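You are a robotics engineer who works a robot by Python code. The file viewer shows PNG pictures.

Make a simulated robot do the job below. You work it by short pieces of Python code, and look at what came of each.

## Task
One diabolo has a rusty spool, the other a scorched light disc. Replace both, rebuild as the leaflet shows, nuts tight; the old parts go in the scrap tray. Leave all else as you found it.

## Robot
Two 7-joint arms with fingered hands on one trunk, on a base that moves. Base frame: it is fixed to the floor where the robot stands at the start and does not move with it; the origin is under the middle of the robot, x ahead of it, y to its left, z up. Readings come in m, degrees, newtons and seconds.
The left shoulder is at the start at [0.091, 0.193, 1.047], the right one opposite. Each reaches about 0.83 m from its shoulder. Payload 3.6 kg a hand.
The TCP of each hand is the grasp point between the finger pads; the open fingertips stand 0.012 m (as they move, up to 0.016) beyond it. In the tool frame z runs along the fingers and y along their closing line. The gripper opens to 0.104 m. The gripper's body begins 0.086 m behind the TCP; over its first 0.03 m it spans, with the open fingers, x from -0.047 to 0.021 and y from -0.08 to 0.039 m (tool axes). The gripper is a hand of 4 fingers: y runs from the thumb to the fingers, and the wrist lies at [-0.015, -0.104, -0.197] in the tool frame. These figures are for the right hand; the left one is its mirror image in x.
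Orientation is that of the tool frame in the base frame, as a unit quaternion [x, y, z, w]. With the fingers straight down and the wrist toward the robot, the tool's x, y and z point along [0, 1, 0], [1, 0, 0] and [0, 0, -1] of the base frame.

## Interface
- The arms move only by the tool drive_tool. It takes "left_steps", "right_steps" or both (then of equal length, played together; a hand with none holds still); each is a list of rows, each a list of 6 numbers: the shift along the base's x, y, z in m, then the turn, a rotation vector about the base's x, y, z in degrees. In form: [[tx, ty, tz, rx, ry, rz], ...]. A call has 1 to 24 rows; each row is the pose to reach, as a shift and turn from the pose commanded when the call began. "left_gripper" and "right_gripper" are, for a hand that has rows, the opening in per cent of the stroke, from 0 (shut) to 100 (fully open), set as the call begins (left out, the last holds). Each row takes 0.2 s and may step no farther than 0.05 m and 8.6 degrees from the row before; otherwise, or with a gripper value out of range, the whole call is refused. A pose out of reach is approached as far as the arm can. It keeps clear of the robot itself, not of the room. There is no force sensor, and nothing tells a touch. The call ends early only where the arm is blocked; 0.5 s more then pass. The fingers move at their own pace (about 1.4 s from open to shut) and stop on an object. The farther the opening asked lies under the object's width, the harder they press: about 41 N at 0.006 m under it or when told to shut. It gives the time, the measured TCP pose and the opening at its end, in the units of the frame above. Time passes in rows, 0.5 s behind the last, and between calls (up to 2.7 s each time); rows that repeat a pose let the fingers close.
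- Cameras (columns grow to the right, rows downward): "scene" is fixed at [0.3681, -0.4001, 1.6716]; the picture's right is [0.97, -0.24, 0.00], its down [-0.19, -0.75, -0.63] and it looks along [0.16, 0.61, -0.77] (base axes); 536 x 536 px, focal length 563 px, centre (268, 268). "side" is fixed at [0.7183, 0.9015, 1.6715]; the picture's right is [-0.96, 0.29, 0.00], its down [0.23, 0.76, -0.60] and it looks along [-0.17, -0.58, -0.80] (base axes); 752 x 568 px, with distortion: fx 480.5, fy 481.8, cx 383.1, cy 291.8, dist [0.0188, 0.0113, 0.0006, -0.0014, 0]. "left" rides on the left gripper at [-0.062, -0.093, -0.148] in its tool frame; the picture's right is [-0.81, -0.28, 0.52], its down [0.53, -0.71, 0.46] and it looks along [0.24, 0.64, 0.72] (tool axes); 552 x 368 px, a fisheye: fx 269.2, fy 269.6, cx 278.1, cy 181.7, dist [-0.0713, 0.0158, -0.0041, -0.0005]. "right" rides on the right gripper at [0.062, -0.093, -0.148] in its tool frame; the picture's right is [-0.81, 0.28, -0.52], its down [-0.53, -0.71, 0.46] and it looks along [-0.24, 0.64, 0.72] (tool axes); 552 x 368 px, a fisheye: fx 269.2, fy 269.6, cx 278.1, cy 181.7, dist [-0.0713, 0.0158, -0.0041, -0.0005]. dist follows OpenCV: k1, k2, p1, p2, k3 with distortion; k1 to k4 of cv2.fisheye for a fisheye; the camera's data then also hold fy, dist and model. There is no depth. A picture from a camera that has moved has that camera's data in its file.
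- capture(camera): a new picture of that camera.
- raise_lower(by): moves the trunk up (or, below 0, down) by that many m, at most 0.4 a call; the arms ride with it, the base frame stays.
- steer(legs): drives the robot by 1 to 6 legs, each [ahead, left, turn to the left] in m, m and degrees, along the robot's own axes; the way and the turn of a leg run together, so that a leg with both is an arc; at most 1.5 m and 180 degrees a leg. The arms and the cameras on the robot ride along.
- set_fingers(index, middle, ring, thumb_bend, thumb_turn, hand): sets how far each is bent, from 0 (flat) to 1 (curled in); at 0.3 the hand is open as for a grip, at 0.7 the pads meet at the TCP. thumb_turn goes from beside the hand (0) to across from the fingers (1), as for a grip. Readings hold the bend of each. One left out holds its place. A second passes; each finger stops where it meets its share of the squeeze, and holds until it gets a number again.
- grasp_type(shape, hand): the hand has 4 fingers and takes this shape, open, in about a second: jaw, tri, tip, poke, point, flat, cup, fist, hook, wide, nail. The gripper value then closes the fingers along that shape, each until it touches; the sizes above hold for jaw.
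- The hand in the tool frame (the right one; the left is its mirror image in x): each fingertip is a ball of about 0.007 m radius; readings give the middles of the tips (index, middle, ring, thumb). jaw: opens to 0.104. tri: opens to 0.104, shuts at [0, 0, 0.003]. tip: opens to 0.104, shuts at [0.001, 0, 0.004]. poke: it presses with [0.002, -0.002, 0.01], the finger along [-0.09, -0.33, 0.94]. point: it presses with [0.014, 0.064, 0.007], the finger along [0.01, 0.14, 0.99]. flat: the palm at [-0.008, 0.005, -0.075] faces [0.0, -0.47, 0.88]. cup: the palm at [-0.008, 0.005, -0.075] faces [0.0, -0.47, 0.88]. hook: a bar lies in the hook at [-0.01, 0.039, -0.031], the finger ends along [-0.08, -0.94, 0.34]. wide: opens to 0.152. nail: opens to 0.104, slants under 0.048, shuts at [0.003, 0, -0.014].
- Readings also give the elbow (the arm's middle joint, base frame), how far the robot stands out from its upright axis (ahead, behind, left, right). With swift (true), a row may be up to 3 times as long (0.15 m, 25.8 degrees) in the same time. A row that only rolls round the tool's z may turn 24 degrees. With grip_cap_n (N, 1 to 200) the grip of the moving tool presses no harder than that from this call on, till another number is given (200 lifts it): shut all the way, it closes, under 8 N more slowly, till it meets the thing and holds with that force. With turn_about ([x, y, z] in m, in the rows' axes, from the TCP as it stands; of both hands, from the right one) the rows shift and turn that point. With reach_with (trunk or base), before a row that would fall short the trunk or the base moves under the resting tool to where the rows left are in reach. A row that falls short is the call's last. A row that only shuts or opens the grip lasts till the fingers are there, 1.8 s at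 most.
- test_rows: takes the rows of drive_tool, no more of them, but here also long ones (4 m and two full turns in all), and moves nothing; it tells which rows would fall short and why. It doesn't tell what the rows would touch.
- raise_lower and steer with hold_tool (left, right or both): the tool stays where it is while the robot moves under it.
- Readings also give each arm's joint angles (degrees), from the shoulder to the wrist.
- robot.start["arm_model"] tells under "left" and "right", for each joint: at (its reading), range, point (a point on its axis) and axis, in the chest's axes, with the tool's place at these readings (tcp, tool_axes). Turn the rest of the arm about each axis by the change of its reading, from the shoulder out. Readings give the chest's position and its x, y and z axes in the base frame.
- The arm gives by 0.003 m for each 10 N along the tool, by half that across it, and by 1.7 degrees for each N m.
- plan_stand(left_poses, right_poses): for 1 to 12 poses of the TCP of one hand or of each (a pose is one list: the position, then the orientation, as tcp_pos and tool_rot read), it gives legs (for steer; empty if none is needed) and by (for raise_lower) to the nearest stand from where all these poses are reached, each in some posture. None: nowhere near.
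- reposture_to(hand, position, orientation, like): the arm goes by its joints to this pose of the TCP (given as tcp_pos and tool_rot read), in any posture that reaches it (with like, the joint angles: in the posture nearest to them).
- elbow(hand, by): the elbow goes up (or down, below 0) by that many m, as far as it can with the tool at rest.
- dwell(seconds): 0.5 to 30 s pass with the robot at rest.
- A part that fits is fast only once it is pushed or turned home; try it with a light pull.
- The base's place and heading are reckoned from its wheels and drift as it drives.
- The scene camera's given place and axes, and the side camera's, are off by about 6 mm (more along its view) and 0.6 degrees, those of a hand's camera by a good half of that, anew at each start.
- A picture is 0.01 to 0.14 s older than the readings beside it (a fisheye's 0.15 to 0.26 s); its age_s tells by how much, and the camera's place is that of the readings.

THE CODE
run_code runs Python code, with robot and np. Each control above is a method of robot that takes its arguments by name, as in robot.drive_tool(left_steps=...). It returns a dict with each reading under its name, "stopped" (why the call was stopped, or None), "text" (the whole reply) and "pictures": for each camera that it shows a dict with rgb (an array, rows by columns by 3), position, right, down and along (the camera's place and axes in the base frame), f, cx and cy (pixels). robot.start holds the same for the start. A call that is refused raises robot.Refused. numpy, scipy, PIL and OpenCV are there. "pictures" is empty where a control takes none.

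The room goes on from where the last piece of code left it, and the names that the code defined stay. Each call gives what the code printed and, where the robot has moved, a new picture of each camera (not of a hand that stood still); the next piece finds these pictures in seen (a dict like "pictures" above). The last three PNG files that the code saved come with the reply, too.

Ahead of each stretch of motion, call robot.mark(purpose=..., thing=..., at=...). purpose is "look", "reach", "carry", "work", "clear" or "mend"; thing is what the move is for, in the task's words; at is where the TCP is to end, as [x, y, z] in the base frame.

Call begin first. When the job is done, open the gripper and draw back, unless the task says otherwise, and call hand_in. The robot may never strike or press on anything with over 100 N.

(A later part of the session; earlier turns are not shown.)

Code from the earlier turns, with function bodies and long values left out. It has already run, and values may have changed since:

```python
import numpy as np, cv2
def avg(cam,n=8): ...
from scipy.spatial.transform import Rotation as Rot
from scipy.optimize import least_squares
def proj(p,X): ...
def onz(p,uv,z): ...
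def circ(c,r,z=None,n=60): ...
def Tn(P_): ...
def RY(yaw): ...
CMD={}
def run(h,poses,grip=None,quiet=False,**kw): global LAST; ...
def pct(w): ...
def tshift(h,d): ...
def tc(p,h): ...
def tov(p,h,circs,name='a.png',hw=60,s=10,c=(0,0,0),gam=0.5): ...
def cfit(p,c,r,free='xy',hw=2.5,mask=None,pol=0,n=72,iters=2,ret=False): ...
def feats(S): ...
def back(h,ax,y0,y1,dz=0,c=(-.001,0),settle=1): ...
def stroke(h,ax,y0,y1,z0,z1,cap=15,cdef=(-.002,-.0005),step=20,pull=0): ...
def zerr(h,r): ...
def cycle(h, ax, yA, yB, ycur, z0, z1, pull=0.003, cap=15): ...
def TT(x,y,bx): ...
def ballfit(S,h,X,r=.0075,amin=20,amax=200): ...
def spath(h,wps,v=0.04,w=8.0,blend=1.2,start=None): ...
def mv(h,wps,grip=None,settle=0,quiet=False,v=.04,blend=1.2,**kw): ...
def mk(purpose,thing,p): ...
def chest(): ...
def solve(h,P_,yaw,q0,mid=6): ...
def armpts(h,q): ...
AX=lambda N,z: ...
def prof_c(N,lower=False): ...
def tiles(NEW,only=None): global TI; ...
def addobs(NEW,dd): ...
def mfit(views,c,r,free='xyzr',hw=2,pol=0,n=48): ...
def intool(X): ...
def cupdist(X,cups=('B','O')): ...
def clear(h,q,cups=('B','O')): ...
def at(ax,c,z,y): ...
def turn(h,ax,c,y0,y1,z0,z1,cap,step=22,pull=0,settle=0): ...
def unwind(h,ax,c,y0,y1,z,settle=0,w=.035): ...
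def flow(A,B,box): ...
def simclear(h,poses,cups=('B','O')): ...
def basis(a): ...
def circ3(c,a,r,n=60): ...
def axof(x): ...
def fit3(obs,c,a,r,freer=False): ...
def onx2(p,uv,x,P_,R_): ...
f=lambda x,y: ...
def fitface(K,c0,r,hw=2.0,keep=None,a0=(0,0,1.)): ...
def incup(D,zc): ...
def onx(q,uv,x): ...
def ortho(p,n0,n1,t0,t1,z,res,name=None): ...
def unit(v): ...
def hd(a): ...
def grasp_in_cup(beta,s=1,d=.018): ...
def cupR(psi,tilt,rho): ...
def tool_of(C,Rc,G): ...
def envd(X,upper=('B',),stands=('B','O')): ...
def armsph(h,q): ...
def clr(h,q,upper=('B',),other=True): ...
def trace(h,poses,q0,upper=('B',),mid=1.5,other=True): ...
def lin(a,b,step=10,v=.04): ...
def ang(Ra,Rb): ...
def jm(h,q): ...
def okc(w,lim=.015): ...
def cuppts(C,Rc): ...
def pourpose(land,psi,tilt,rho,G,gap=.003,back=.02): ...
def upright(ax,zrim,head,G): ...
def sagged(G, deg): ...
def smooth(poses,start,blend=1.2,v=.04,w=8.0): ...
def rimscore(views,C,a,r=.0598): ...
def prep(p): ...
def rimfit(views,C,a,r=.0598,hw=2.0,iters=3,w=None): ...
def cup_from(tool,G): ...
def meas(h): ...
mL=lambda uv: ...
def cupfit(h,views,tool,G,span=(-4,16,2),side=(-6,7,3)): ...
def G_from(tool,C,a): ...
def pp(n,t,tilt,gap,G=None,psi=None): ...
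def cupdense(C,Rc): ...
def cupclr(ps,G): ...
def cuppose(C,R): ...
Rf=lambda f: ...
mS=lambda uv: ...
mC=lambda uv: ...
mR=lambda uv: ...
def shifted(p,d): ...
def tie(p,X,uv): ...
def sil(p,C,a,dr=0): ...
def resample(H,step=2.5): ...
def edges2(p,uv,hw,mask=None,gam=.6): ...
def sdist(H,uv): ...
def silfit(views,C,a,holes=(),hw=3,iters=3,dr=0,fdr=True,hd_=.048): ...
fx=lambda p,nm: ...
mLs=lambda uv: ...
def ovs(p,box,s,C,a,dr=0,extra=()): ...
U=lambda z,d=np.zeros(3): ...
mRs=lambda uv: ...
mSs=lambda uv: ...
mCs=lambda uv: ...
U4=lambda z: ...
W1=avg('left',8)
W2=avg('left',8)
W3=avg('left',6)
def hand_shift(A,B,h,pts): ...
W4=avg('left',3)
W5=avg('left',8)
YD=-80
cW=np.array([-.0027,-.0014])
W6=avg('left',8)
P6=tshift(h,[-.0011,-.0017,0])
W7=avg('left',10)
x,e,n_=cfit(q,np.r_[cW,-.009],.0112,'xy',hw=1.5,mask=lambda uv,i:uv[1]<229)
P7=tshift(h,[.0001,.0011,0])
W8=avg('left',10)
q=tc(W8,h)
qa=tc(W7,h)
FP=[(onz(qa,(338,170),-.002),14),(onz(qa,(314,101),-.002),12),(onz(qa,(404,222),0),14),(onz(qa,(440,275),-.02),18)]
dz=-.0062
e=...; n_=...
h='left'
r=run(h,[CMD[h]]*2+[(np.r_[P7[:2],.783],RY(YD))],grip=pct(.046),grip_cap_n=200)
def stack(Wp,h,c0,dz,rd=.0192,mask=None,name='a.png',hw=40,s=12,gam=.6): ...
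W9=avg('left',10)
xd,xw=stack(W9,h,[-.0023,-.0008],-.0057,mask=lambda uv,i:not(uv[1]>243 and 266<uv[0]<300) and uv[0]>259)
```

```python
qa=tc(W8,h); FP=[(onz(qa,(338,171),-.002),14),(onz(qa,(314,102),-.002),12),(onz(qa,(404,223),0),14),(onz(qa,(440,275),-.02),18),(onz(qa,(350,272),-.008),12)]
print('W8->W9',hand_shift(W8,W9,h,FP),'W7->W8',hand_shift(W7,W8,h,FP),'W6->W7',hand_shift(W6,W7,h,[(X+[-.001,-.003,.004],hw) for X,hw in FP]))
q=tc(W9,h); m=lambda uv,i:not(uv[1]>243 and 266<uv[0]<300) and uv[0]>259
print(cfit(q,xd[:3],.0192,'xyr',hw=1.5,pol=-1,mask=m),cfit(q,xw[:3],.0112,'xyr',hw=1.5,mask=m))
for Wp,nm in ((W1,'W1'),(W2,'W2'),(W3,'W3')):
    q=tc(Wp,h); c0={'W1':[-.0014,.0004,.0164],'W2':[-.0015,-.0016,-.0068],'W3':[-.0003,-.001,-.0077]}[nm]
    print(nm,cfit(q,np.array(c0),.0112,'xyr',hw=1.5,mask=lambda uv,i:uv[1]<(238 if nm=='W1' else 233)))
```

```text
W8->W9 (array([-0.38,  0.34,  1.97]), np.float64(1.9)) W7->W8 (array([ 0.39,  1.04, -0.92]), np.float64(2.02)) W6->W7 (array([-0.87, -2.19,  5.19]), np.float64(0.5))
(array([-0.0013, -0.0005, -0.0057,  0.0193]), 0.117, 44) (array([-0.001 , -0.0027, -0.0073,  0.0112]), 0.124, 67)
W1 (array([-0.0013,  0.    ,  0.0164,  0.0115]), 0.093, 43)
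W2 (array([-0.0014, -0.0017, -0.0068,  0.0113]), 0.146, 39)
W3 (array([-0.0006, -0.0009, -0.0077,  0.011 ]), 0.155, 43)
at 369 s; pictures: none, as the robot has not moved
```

```python
def track(A,B,h,ztab,box=(318,60,520,360),rot=True,zfun=None):
    """hand motion (tool axes, mm) from A to B; ztab: the table's z in A's tool frame"""
    qa=tc(A,h); g=lambda P_:cv2.GaussianBlur((255*(np.clip(P_['f32'],0,255)/255)**.6).astype(np.float32),(0,0),.8)
    a=g(A); b=g(B); ga=np.clip(a.mean(2),0,255).astype(np.uint8); gb=np.clip(b.mean(2),0,255).astype(np.uint8)
    m=np.zeros(ga.shape,np.uint8); m[box[1]:box[3],box[0]:box[2]]=255
    p0=cv2.goodFeaturesToTrack(ga,150,.02,6,mask=m); p1,st,er=cv2.calcOpticalFlowPyrLK(ga,gb,p0,None,winSize=(13,13),maxLevel=2)
    p0=p0[st[:,0]==1,0].astype(float); p1=p1[st[:,0]==1,0].astype(float)
    X=np.array([onz(qa,u,ztab) for u in p0]); Tw=np.array([Tn(CMD[h][0]+CMD[h][1]@x) for x in X]); k=(Tw[:,0]>.49)&(np.linalg.norm(X,axis=1)<.3); X=X[k]; p1=p1[k]
    def f(d):
        Rr=Rot.from_rotvec(d[3:]).as_matrix() if rot else np.eye(3)
        return np.r_[(proj(qa,(X-d[:3])@Rr)-p1).ravel(),d[3:]*150]
    s=least_squares(f,np.zeros(6),x_scale=[.001]*3+[.005]*3,loss='cauchy',f_scale=.2)
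    return np.round(s.x[:3]*1000,2),np.round(np.degrees(s.x[3:]),2),len(X),round(float(np.median(np.abs(s.fun))),2)
for A_,B_,z,nm in ((W6,W7,.004,'6>7'),(W7,W8,0,'7>8'),(W8,W9,0,'8>9'),(W2,W3,-.008,'2>3'),(W3,W4,-.008,'3>4')):
    print(nm,track(A_,B_,h,z),track(A_,B_,h,z,rot=False)[0])
```

```text
6>7 (array([-1.05, -2.33,  5.37]), array([ 0.  , -0.01, -0.07]), 19, 0.18) [-1.07 -2.32  5.23]
7>8 (array([0.04, 1.68, 0.69]), array([ 0.03, -0.01, -0.03]), 20, 0.18) [0.02 1.73 0.69]
8>9 (array([-0.28,  0.01,  1.54]), array([-0.28,  0.  , -0.04]), 26, 0.28) [-0.14 -0.    1.32]
2>3 (array([-1.05, -0.44,  0.55]), array([-0.71,  0.35,  0.14]), 38, 0.2) [-1.2  -0.68  0.87]
3>4 (array([ 1.39, -0.72,  0.68]), array([ 0.96, -0.  , -0.32]), 55, 0.39) [ 1.4  -0.55  0.37]
at 369 s; pictures: none, as the robot has not moved
```

```python
h='left'
mk('mend','washer on the disc',P7+[0,0,.002])
Rr=RY(YD); pz=lambda dy,z,dx=0:(np.r_[P7[:2],z]+Rr@np.array([dx,dy,0]),Rr)
r=run(h,[pz(0,.7852),pz(0,.7852),pz(.003,.785),pz(.007,.7848),pz(.007,.7848),pz(.007,.7848)],quiet=True); print(zerr(h,r))
W10=avg('left',8); d,_,_,_=tr=track(W9,W10,h,.002); print(tr)
mk_=lambda uv,i:not(uv[1]>236 and 266<uv[0]<300) and uv[0]>259
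xd2,xw2=stack(W10,h,xd[:2]-d[:2]/1000,-.007-d[2]/1000,mask=mk_)
```

```text
(np.float64(-1.0), np.float64(-1.1))
(array([-0.1 ,  7.44, -2.53]), array([-0.01, -0.01, -0.  ]), 27, 0.31)
disc [-0.0017 -0.0084 -0.0045  0.0192] 0.177 52 washer [-0.0015 -0.0106 -0.0061  0.0112] 0.087 35 offset mm [ 0.16 -2.11]
at 371 s; pictures: scene, left, side, a.png
```

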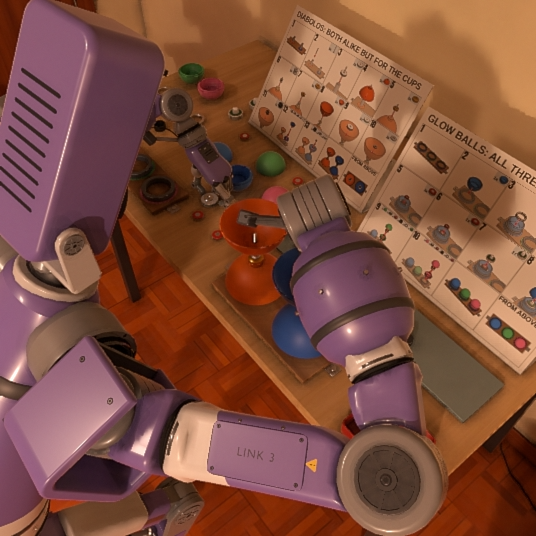

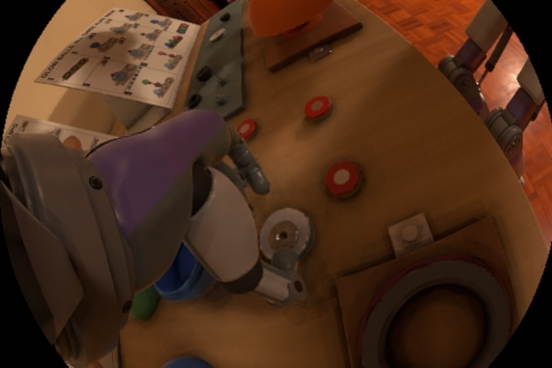

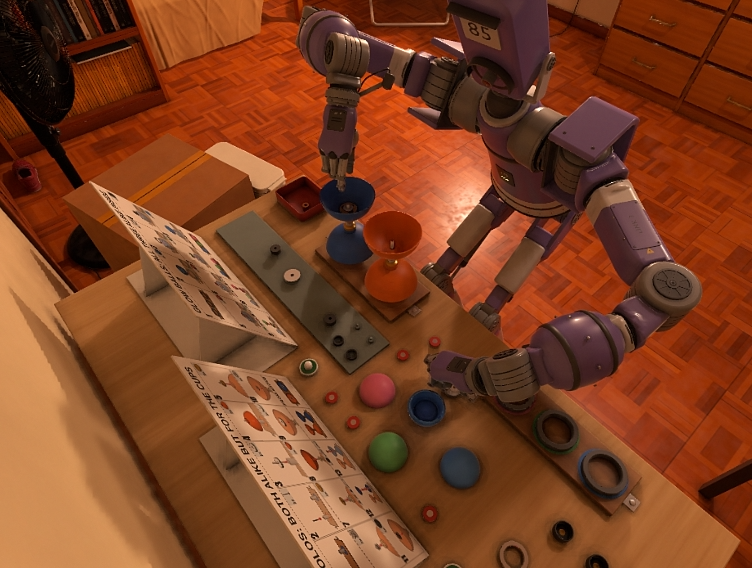

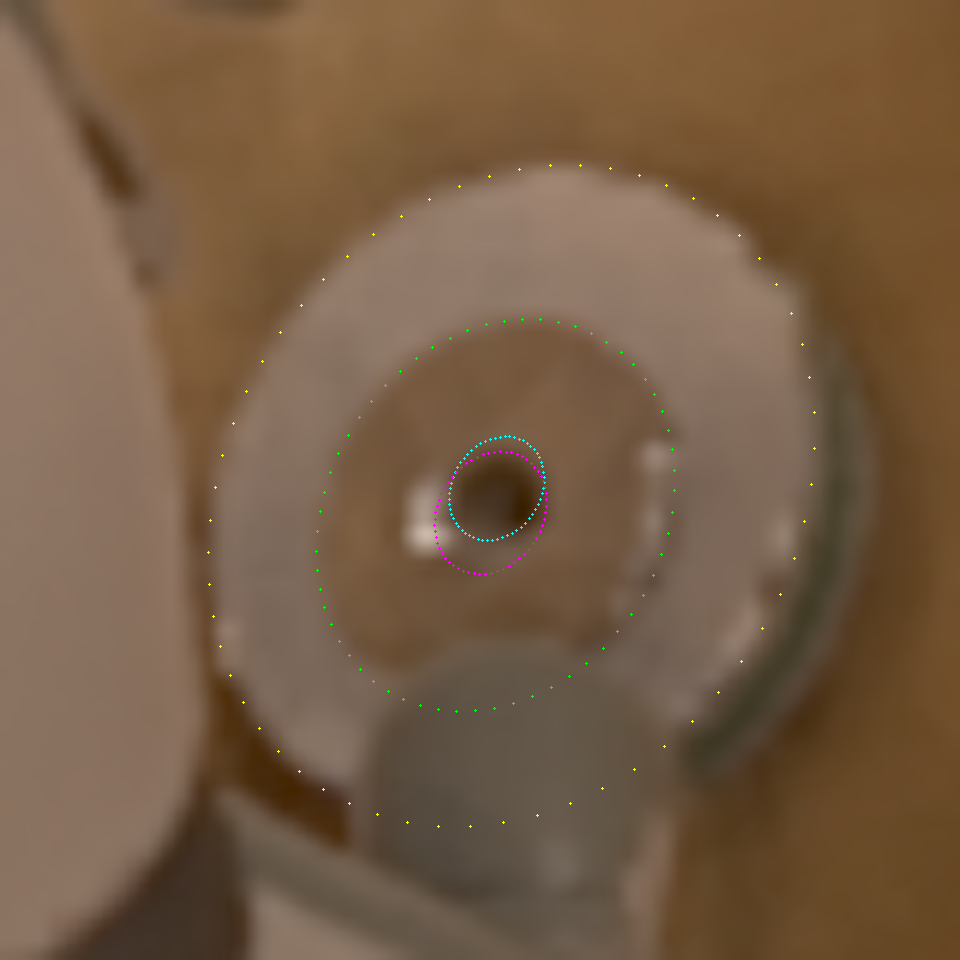

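```python
h='left'
r=run(h,[pz(.0085,.7844),pz(.010,.7843),pz(.010,.7843),pz(.010,.7843)],quiet=True); print(zerr(h,r))
W11=avg('left',8); d,_,_,_=tr=track(W10,W11,h,.004); print(tr)
xd3,xw3=stack(W11,h,xd2[:2]-d[:2]/1000,xd2[2]-d[2]/1000,mask=mk_)
```

```text
(np.float64(-0.6), np.float64(0.5))
(array([ 0.74,  2.49, -0.57]), array([ 0.01,  0.02, -0.01]), 20, 0.13)
disc [-0.0022 -0.0109 -0.0039  0.0192] 0.126 54 washer [-0.002  -0.0131 -0.0055  0.0112] 0.091 26 offset mm [ 0.2  -2.13]
at 372 s; pictures: scene, side, a.png
```

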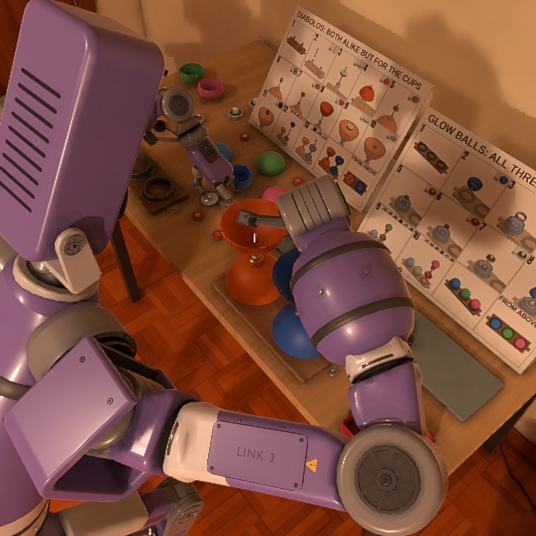

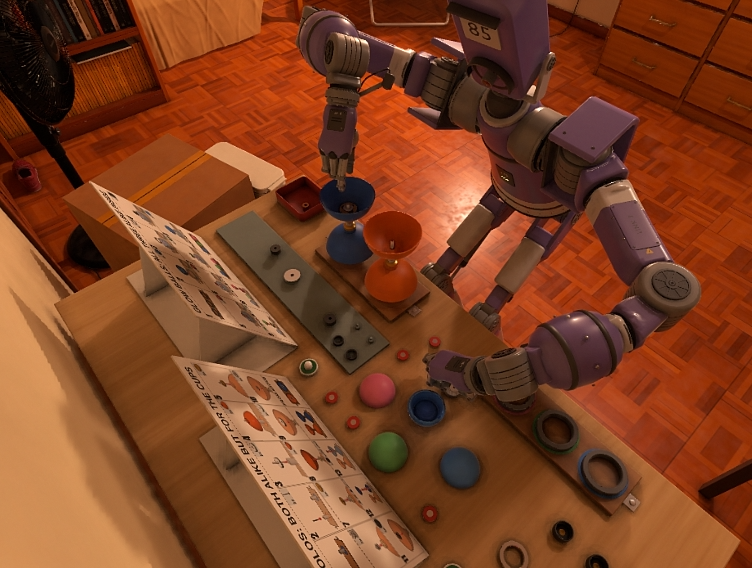

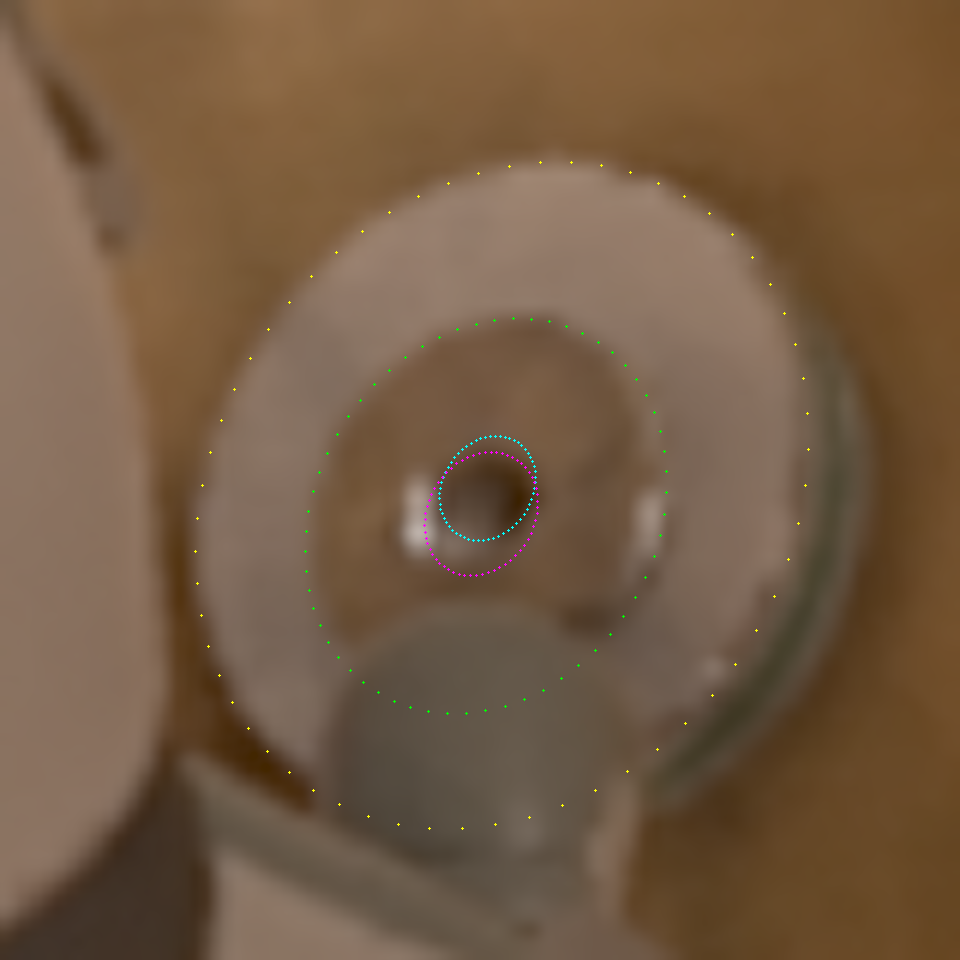

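```python
h='left'
r=run(h,[pz(.0105,.783,-.0004),pz(.012,.783,-.0004),pz(.012,.783,-.0004),pz(.012,.783,-.0004)],quiet=True); print(zerr(h,r))
W12=avg('left',8); d,_,_,_=tr=track(W11,W12,h,.0045); print(tr)
xd4,xw4=stack(W12,h,xd3[:2]-d[:2]/1000,xd3[2]-d[2]/1000,mask=mk_)
```

```text
(np.float64(-0.2), np.float64(-0.6))
(array([-2.22,  2.2 ,  2.24]), array([ 0.01,  0.  , -0.02]), 21, 0.11)
disc [-0.0003 -0.0132 -0.0061  0.0192] 0.136 41 washer [-0.0004 -0.0147 -0.0077  0.0112] 0.108 29 offset mm [-0.08 -1.5 ]
at 372 s; pictures: scene, side, a.png
```

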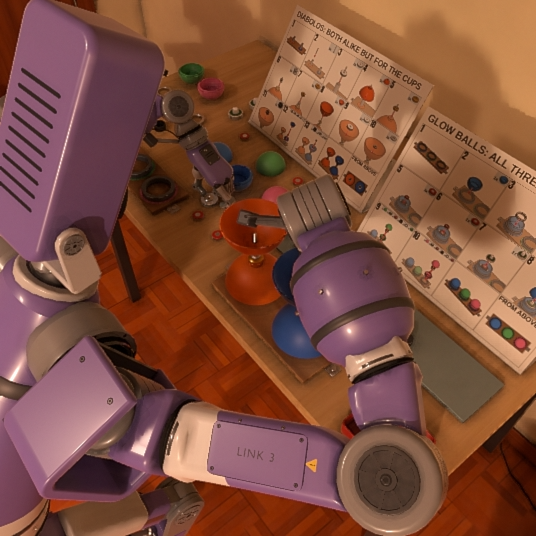

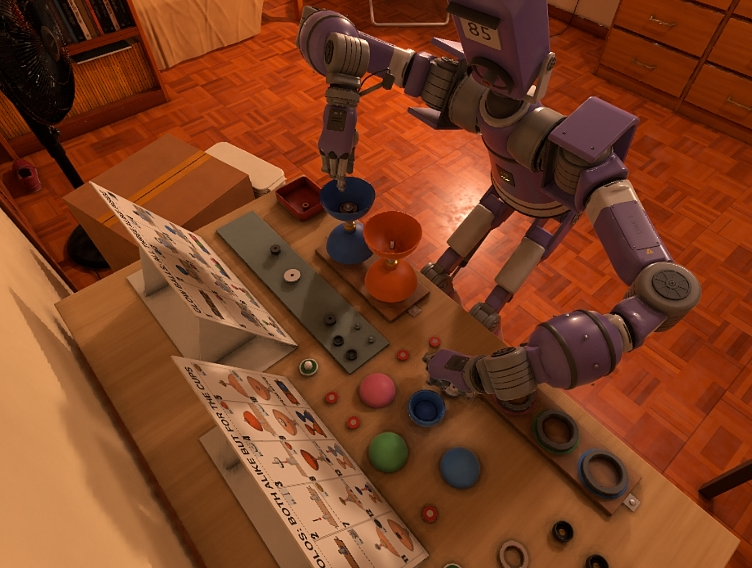

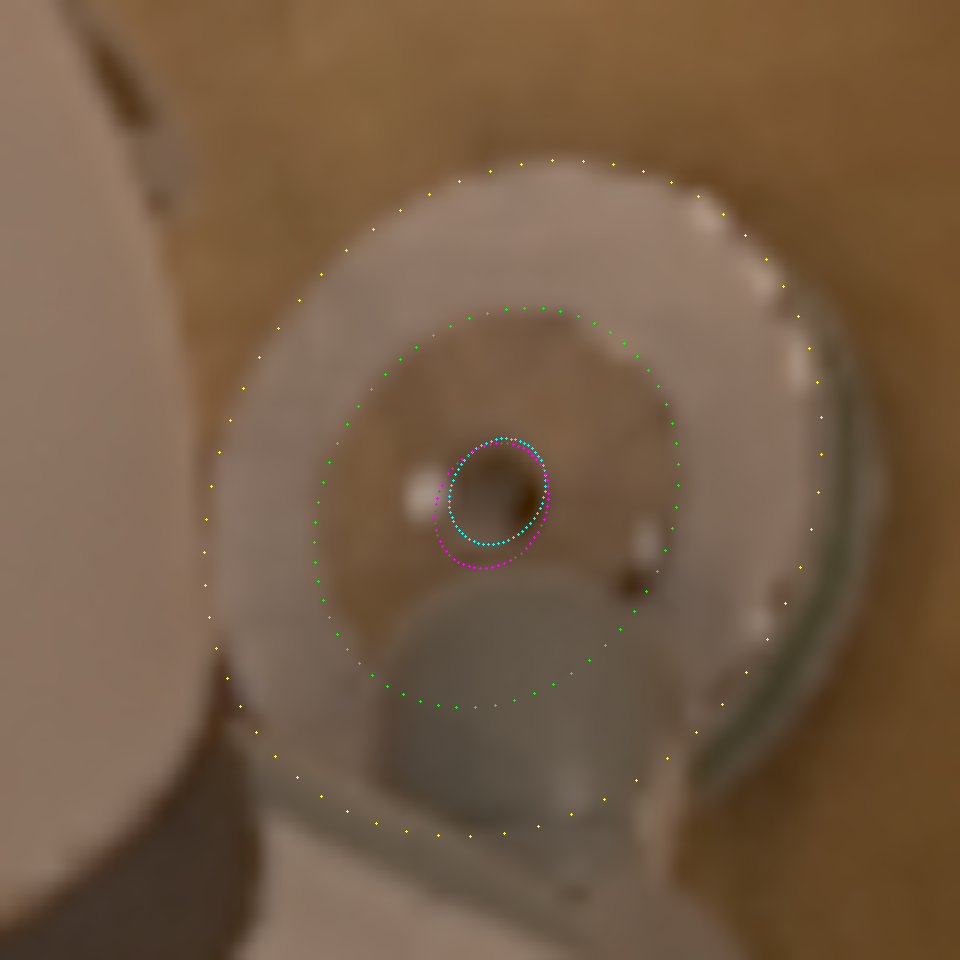

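```python
h='left'
r=run(h,[pz(.0133,.7832,-.0002)]*3,quiet=True); print(zerr(h,r))
W13=avg('left',8); d,_,_,_=tr=track(W12,W13,h,.0025); print(tr)
xd5,xw5=stack(W13,h,xd4[:2]-d[:2]/1000,xd4[2]-d[2]/1000,mask=mk_)
```

```text
(np.float64(0.2), np.float64(0.1))
(array([ 0.99,  0.5 , -0.24]), array([-0.  , -0.  , -0.02]), 26, 0.11)
disc [-0.0013 -0.0137 -0.0059  0.0192] 0.162 55 washer [-0.001  -0.0147 -0.0075  0.0112] 0.111 29 offset mm [ 0.38 -0.99]
at 373 s; pictures: scene, side, a.png
```

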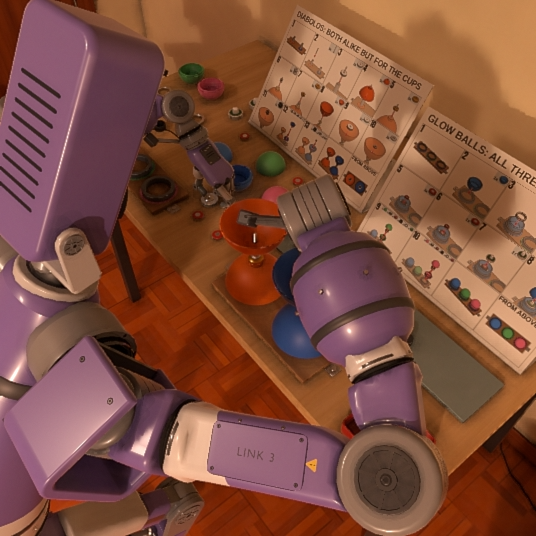

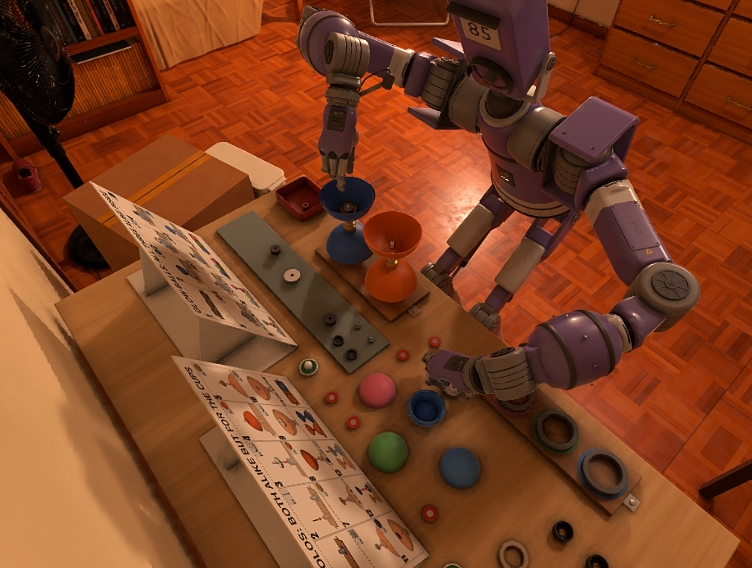

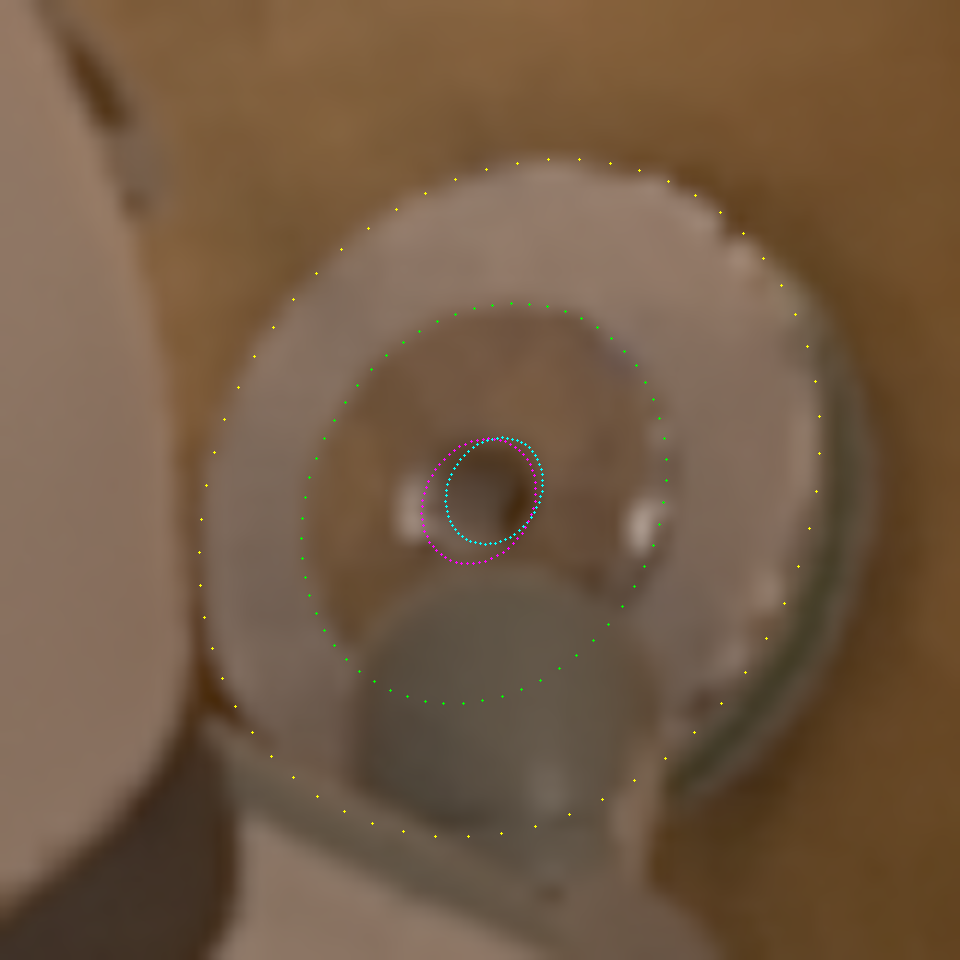

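```python
h='left'
r=run(h,[pz(.0143,.7832,-.0007)]*2,quiet=True)
W14=avg('left',4)
mk('reach','light disc with washer',np.r_[P7[:2],.772])
r=run(h,[pz(.011,.7842,-.0005),pz(.004,.7845,0),pz(0,.784,0),pz(0,.780,0),pz(0,.7745,0),pz(0,.7738,0),pz(0,.7738,0)],quiet=True); print(zerr(h,r))
W15=avg('left',8)
stack(W14,h,[-.001,-.0145],-.006,mask=mk_,name=None)
xd6,xw6=stack(W15,h,[-.0015,-.0005],-.0147,mask=lambda uv,i:not(uv[1]>243 and 262<uv[0]<300) and uv[0]>259)
```

```text
(np.float64(-0.5), np.float64(-0.3))
disc [-0.0013 -0.0148 -0.006   0.0192] 0.16 52 washer [-0.0011 -0.0149 -0.0076  0.0112] 0.056 25 offset mm [ 0.18 -0.07]
disc [-0.0018 -0.0011 -0.0147  0.0192] 0.13 37 washer [-0.0024  0.0003 -0.0163  0.0112] 0.417 56 offset mm [-0.54  1.43]
at 375 s; pictures: scene, left, side, a.png
```

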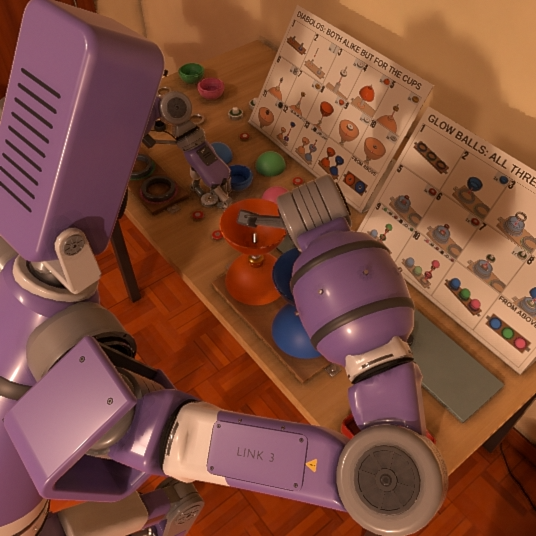

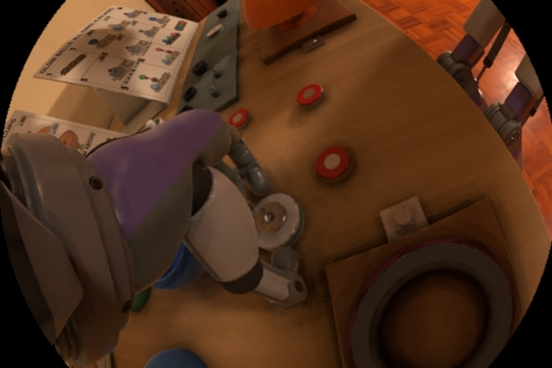

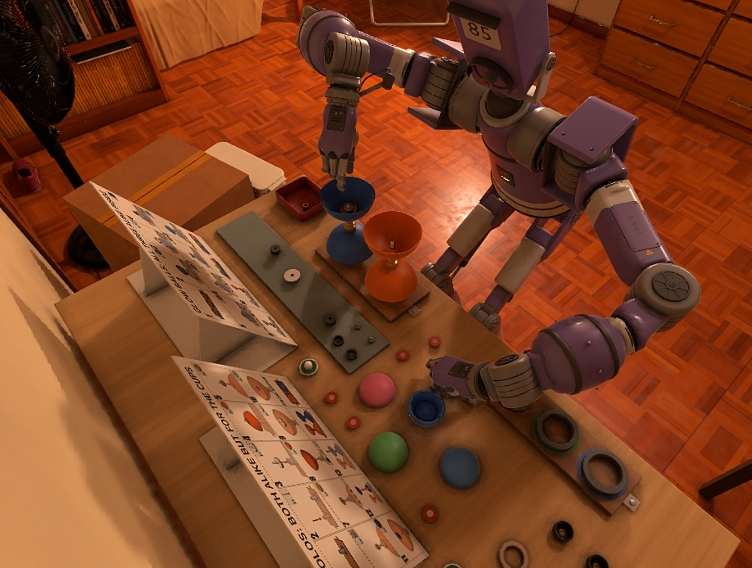

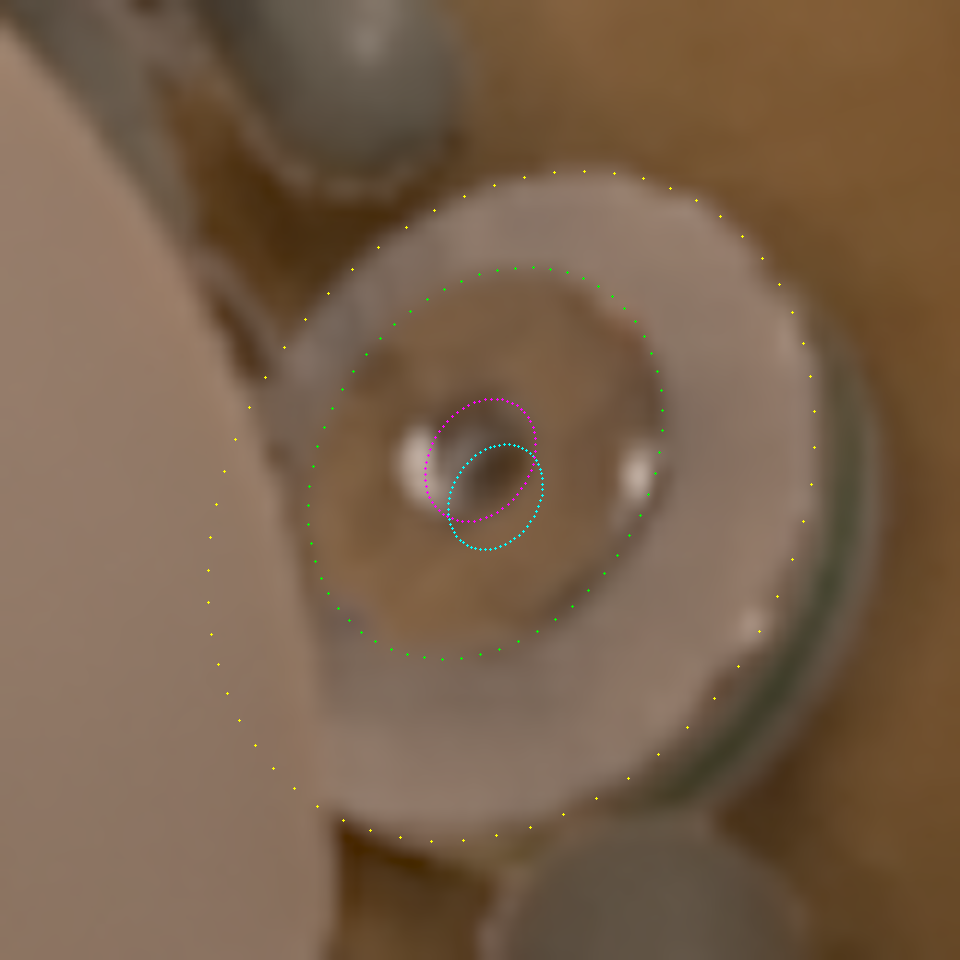

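```python
h='left'
mk('mend','washer on the disc',pz(-.0145,.784)[0])
r=run(h,[pz(0,.780),pz(0,.7855),pz(-.001,.7855),pz(-.007,.7845),pz(-.0115,.7838),pz(-.013,.7836),pz(-.013,.7836),pz(-.013,.7836)],quiet=True); print(zerr(h,r))
W16=avg('left',8); d,_,_,_=tr=track(W15,W16,h,-.0055); print(tr)
mi=lambda uv,i:not(uv[1]<205 and uv[0]<272) and uv[0]>254
xd7,xw7=stack(W16,h,xd6[:2]-d[:2]/1000,xd6[2]-d[2]/1000,mask=mi)
```

```text
(np.float64(-0.8), np.float64(-0.0))
(array([  0.8 , -14.03, -11.47]), array([0.04, 0.01, 0.04]), 21, 0.39)
disc [-0.0021  0.0127 -0.0032  0.0192] 0.217 55 washer [-0.0027  0.0136 -0.0048  0.0112] 0.327 56 offset mm [-0.59  0.9 ]
at 377 s; pictures: scene, left, side, a.png
```

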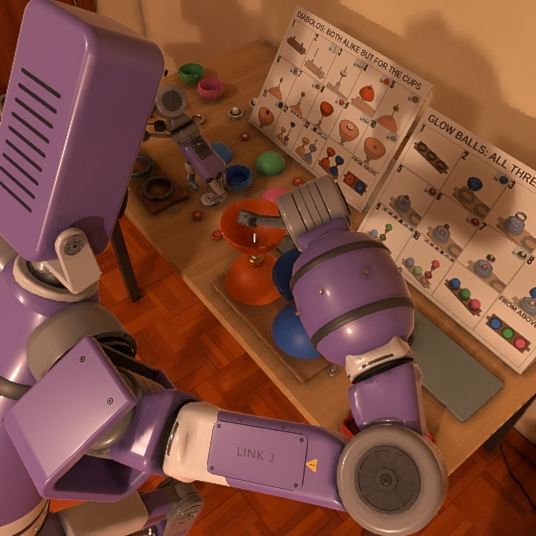

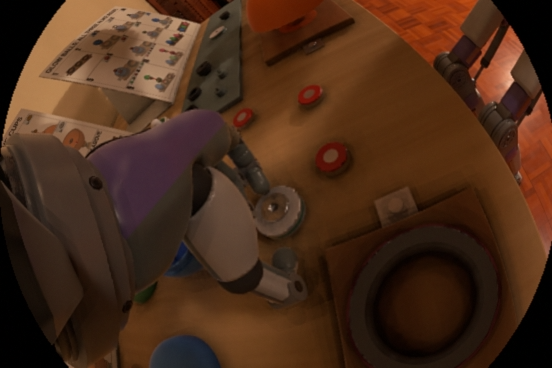

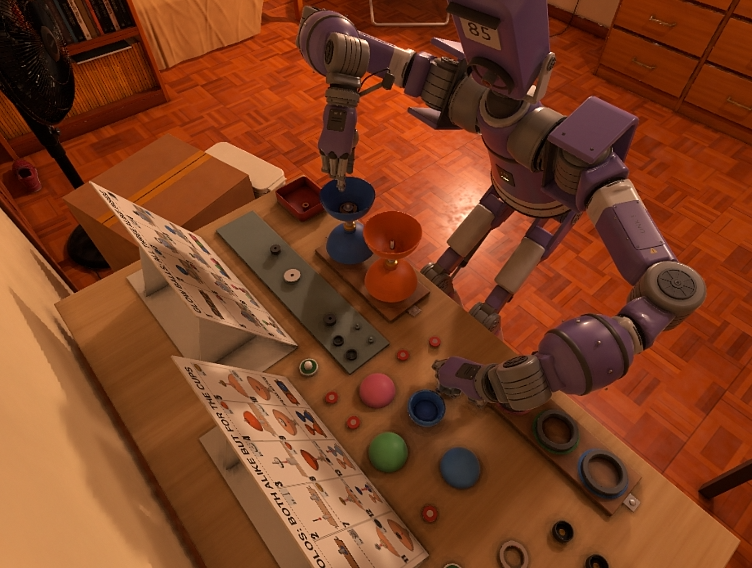

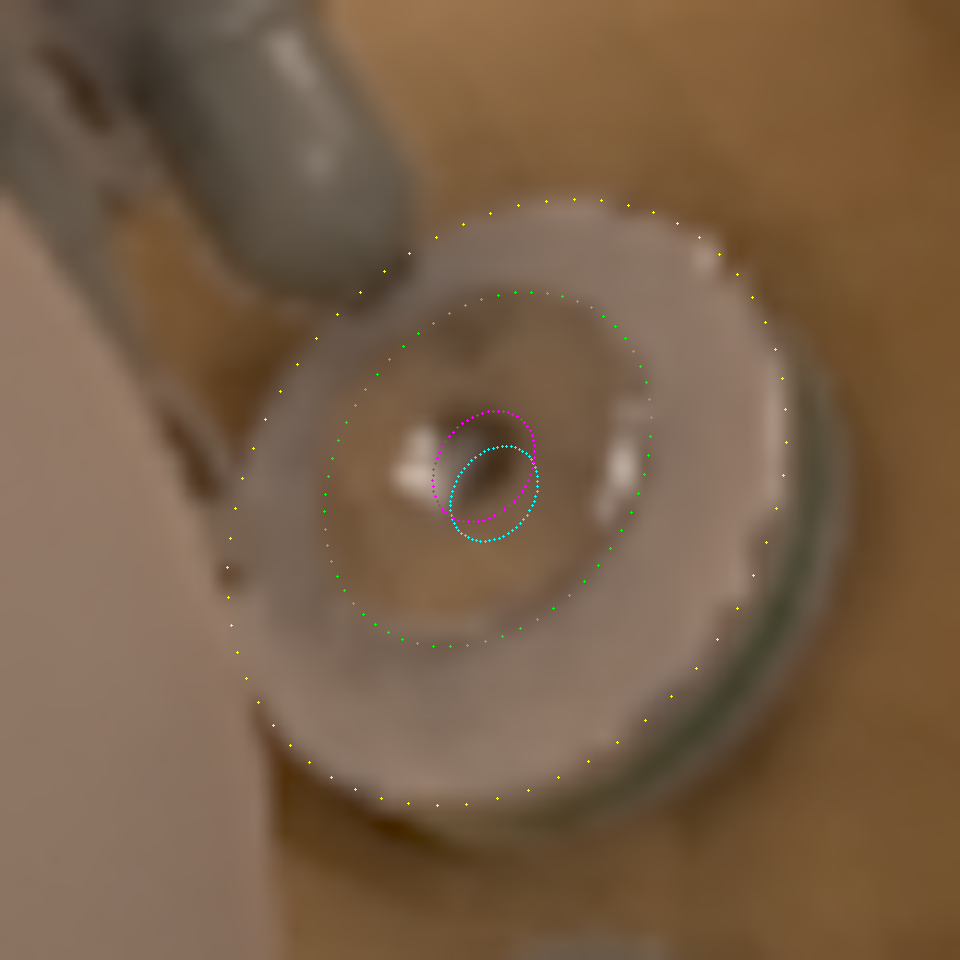

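```python
h='left'
r=run(h,[pz(-.013,.7822,.0003),pz(-.0138,.7822,.0003),pz(-.0148,.7822,.0003),pz(-.0148,.7822,.0003),pz(-.0148,.7822,.0003),pz(-.0148,.7822,.0003)],quiet=True); print(zerr(h,r))
W17=avg('left',10); d,_,_,_=tr=track(W16,W17,h,.005); print(tr)
xd8,xw8=stack(W17,h,xd7[:2]-d[:2]/1000,-.0045-d[2]/1000,mask=mi)
```

```text
(np.float64(0.3), np.float64(0.3))
(array([-0.43, -1.05,  1.59]), array([-0.01, -0.01,  0.02]), 25, 0.14)
disc [-0.0026  0.0126 -0.0061  0.0192] 0.222 48 washer [-0.0029  0.0137 -0.0077  0.0112] 0.248 56 offset mm [-0.33  1.11]
at 378 s; pictures: scene, side, a.png
```

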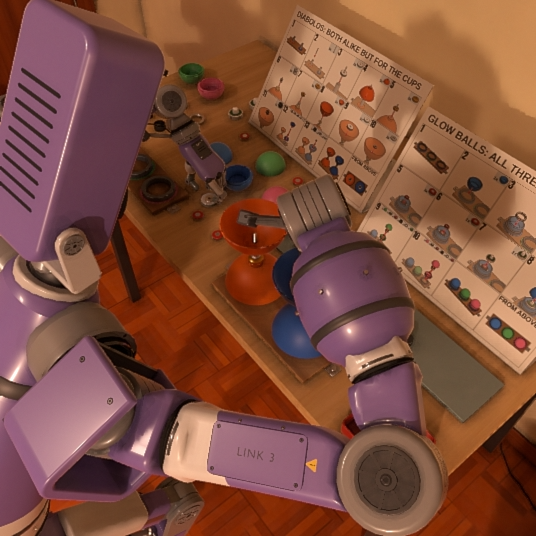

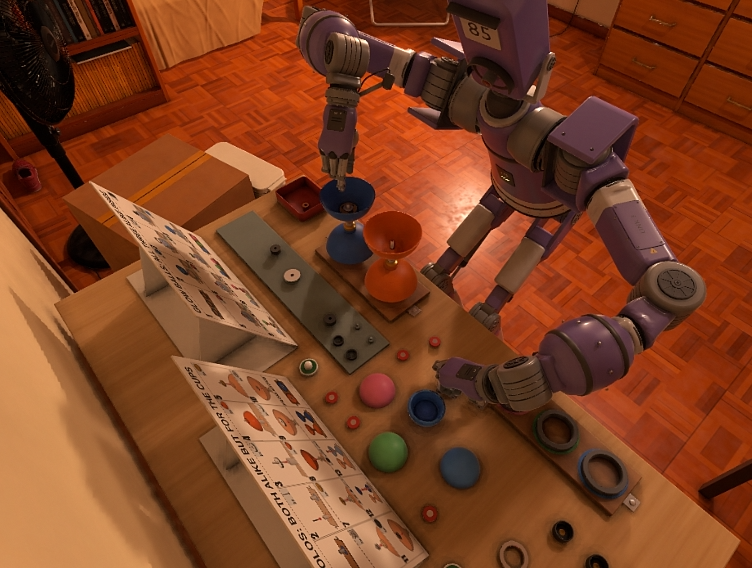

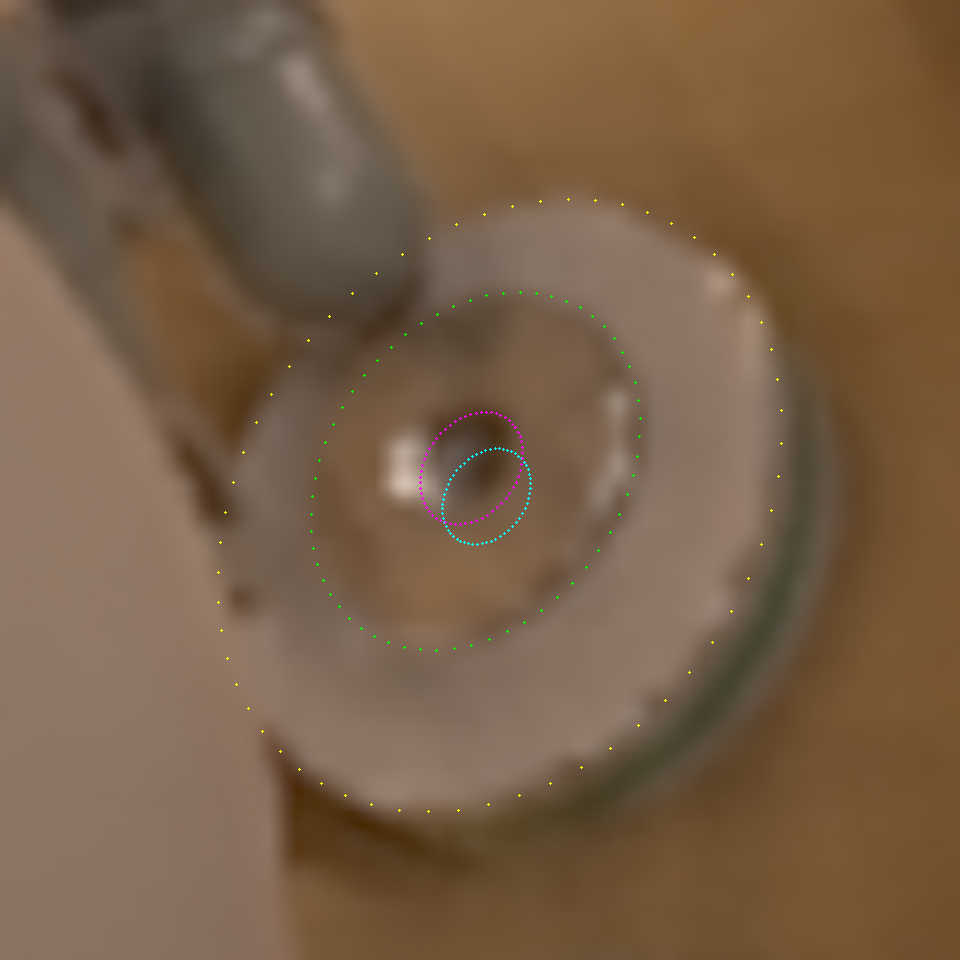

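```python
h='left'
r=run(h,[pz(-.0155,.7822,.0004)]+[pz(-.0162,.7822,.0005)]*4,quiet=True); print(zerr(h,r))
W18=avg('left',10); d,_,_,_=tr=track(W17,W18,h,.0035); print(tr)
xd9,xw9=stack(W18,h,xd8[:2]-d[:2]/1000,xd8[2]-d[2]/1000,mask=mi)
```

```text
(np.float64(-0.3), np.float64(0.3))
(array([-0.13, -1.86, -0.06]), array([ 0.01,  0.02, -0.  ]), 22, 0.12)
disc [-0.002   0.0142 -0.006   0.0192] 0.185 47 washer [-0.0025  0.0154 -0.0076  0.0112] 0.199 46 offset mm [-0.49  1.2 ]
at 379 s; pictures: scene, side, a.png
```

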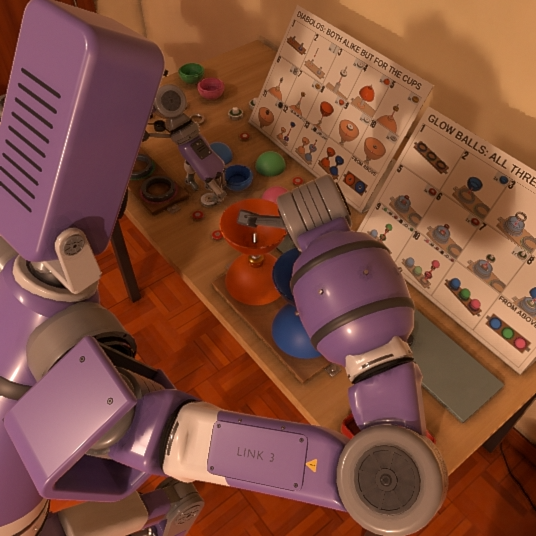

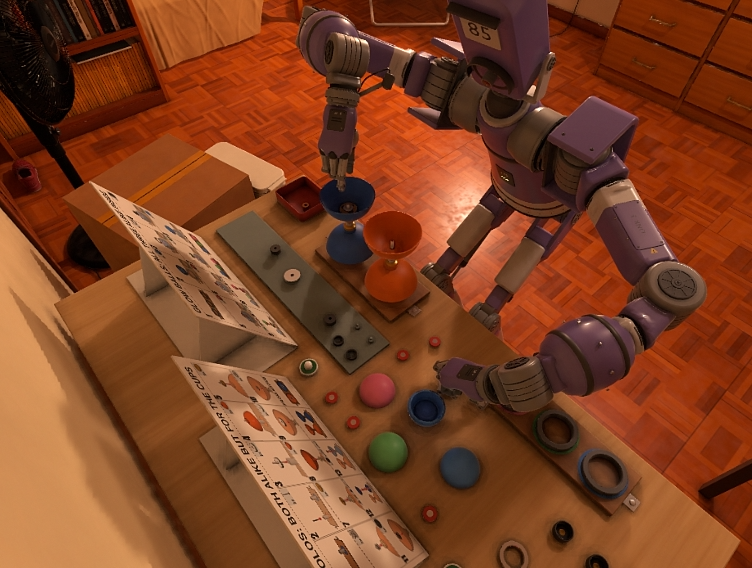

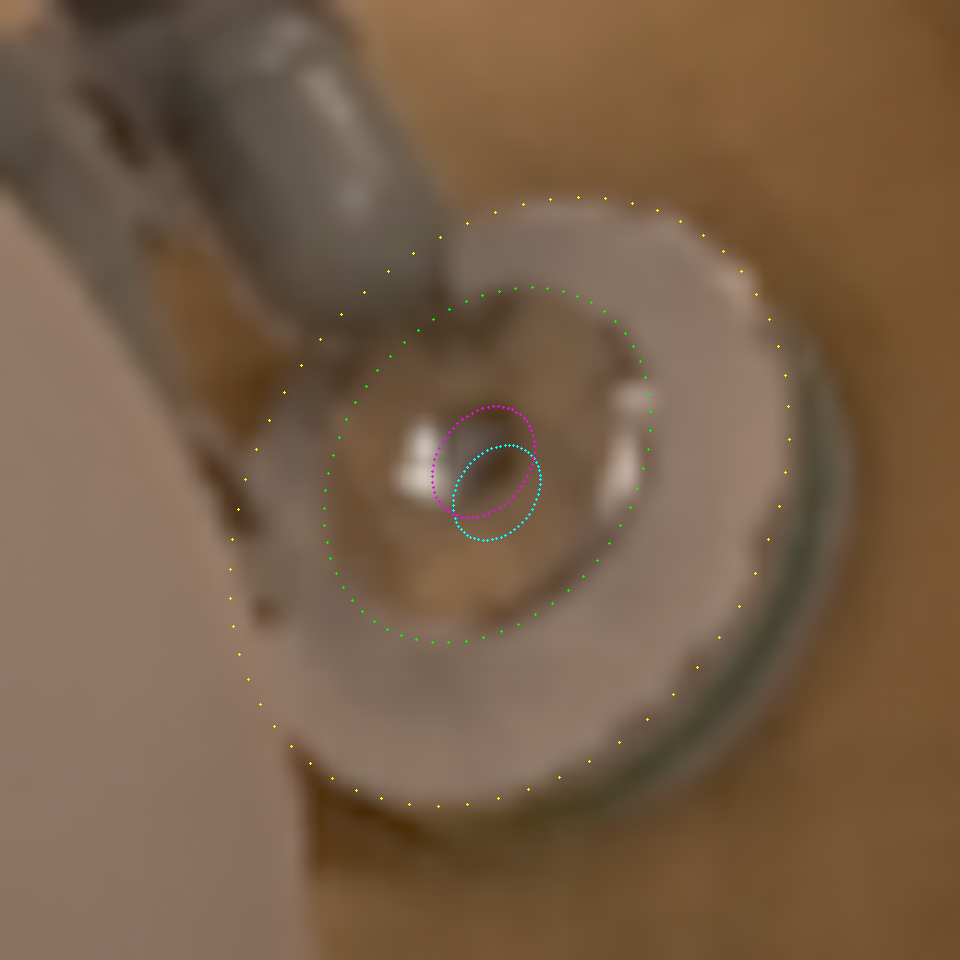

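```python
h='left'
r=run(h,[pz(-.0162,.7811,.0005)]*2+[pz(-.0172,.7811,.0007)]*4,quiet=True); print(zerr(h,r))
W19=avg('left',10); d,_,_,_=tr=track(W18,W19,h,.0035); print(tr)
xd10,xw10=stack(W19,h,xd9[:2]-d[:2]/1000,xd9[2]-d[2]/1000,mask=mi)
```

```text
(np.float64(1.1), np.float64(2.2))
(array([ 0.12, -0.62, -0.48]), array([-0.03,  0.01,  0.  ]), 15, 0.09)
disc [-0.002   0.0144 -0.0055  0.0192] 0.198 48 washer [-0.0029  0.0155 -0.0071  0.0112] 0.404 53 offset mm [-0.92  1.06]
at 381 s; pictures: scene, side, a.png
```

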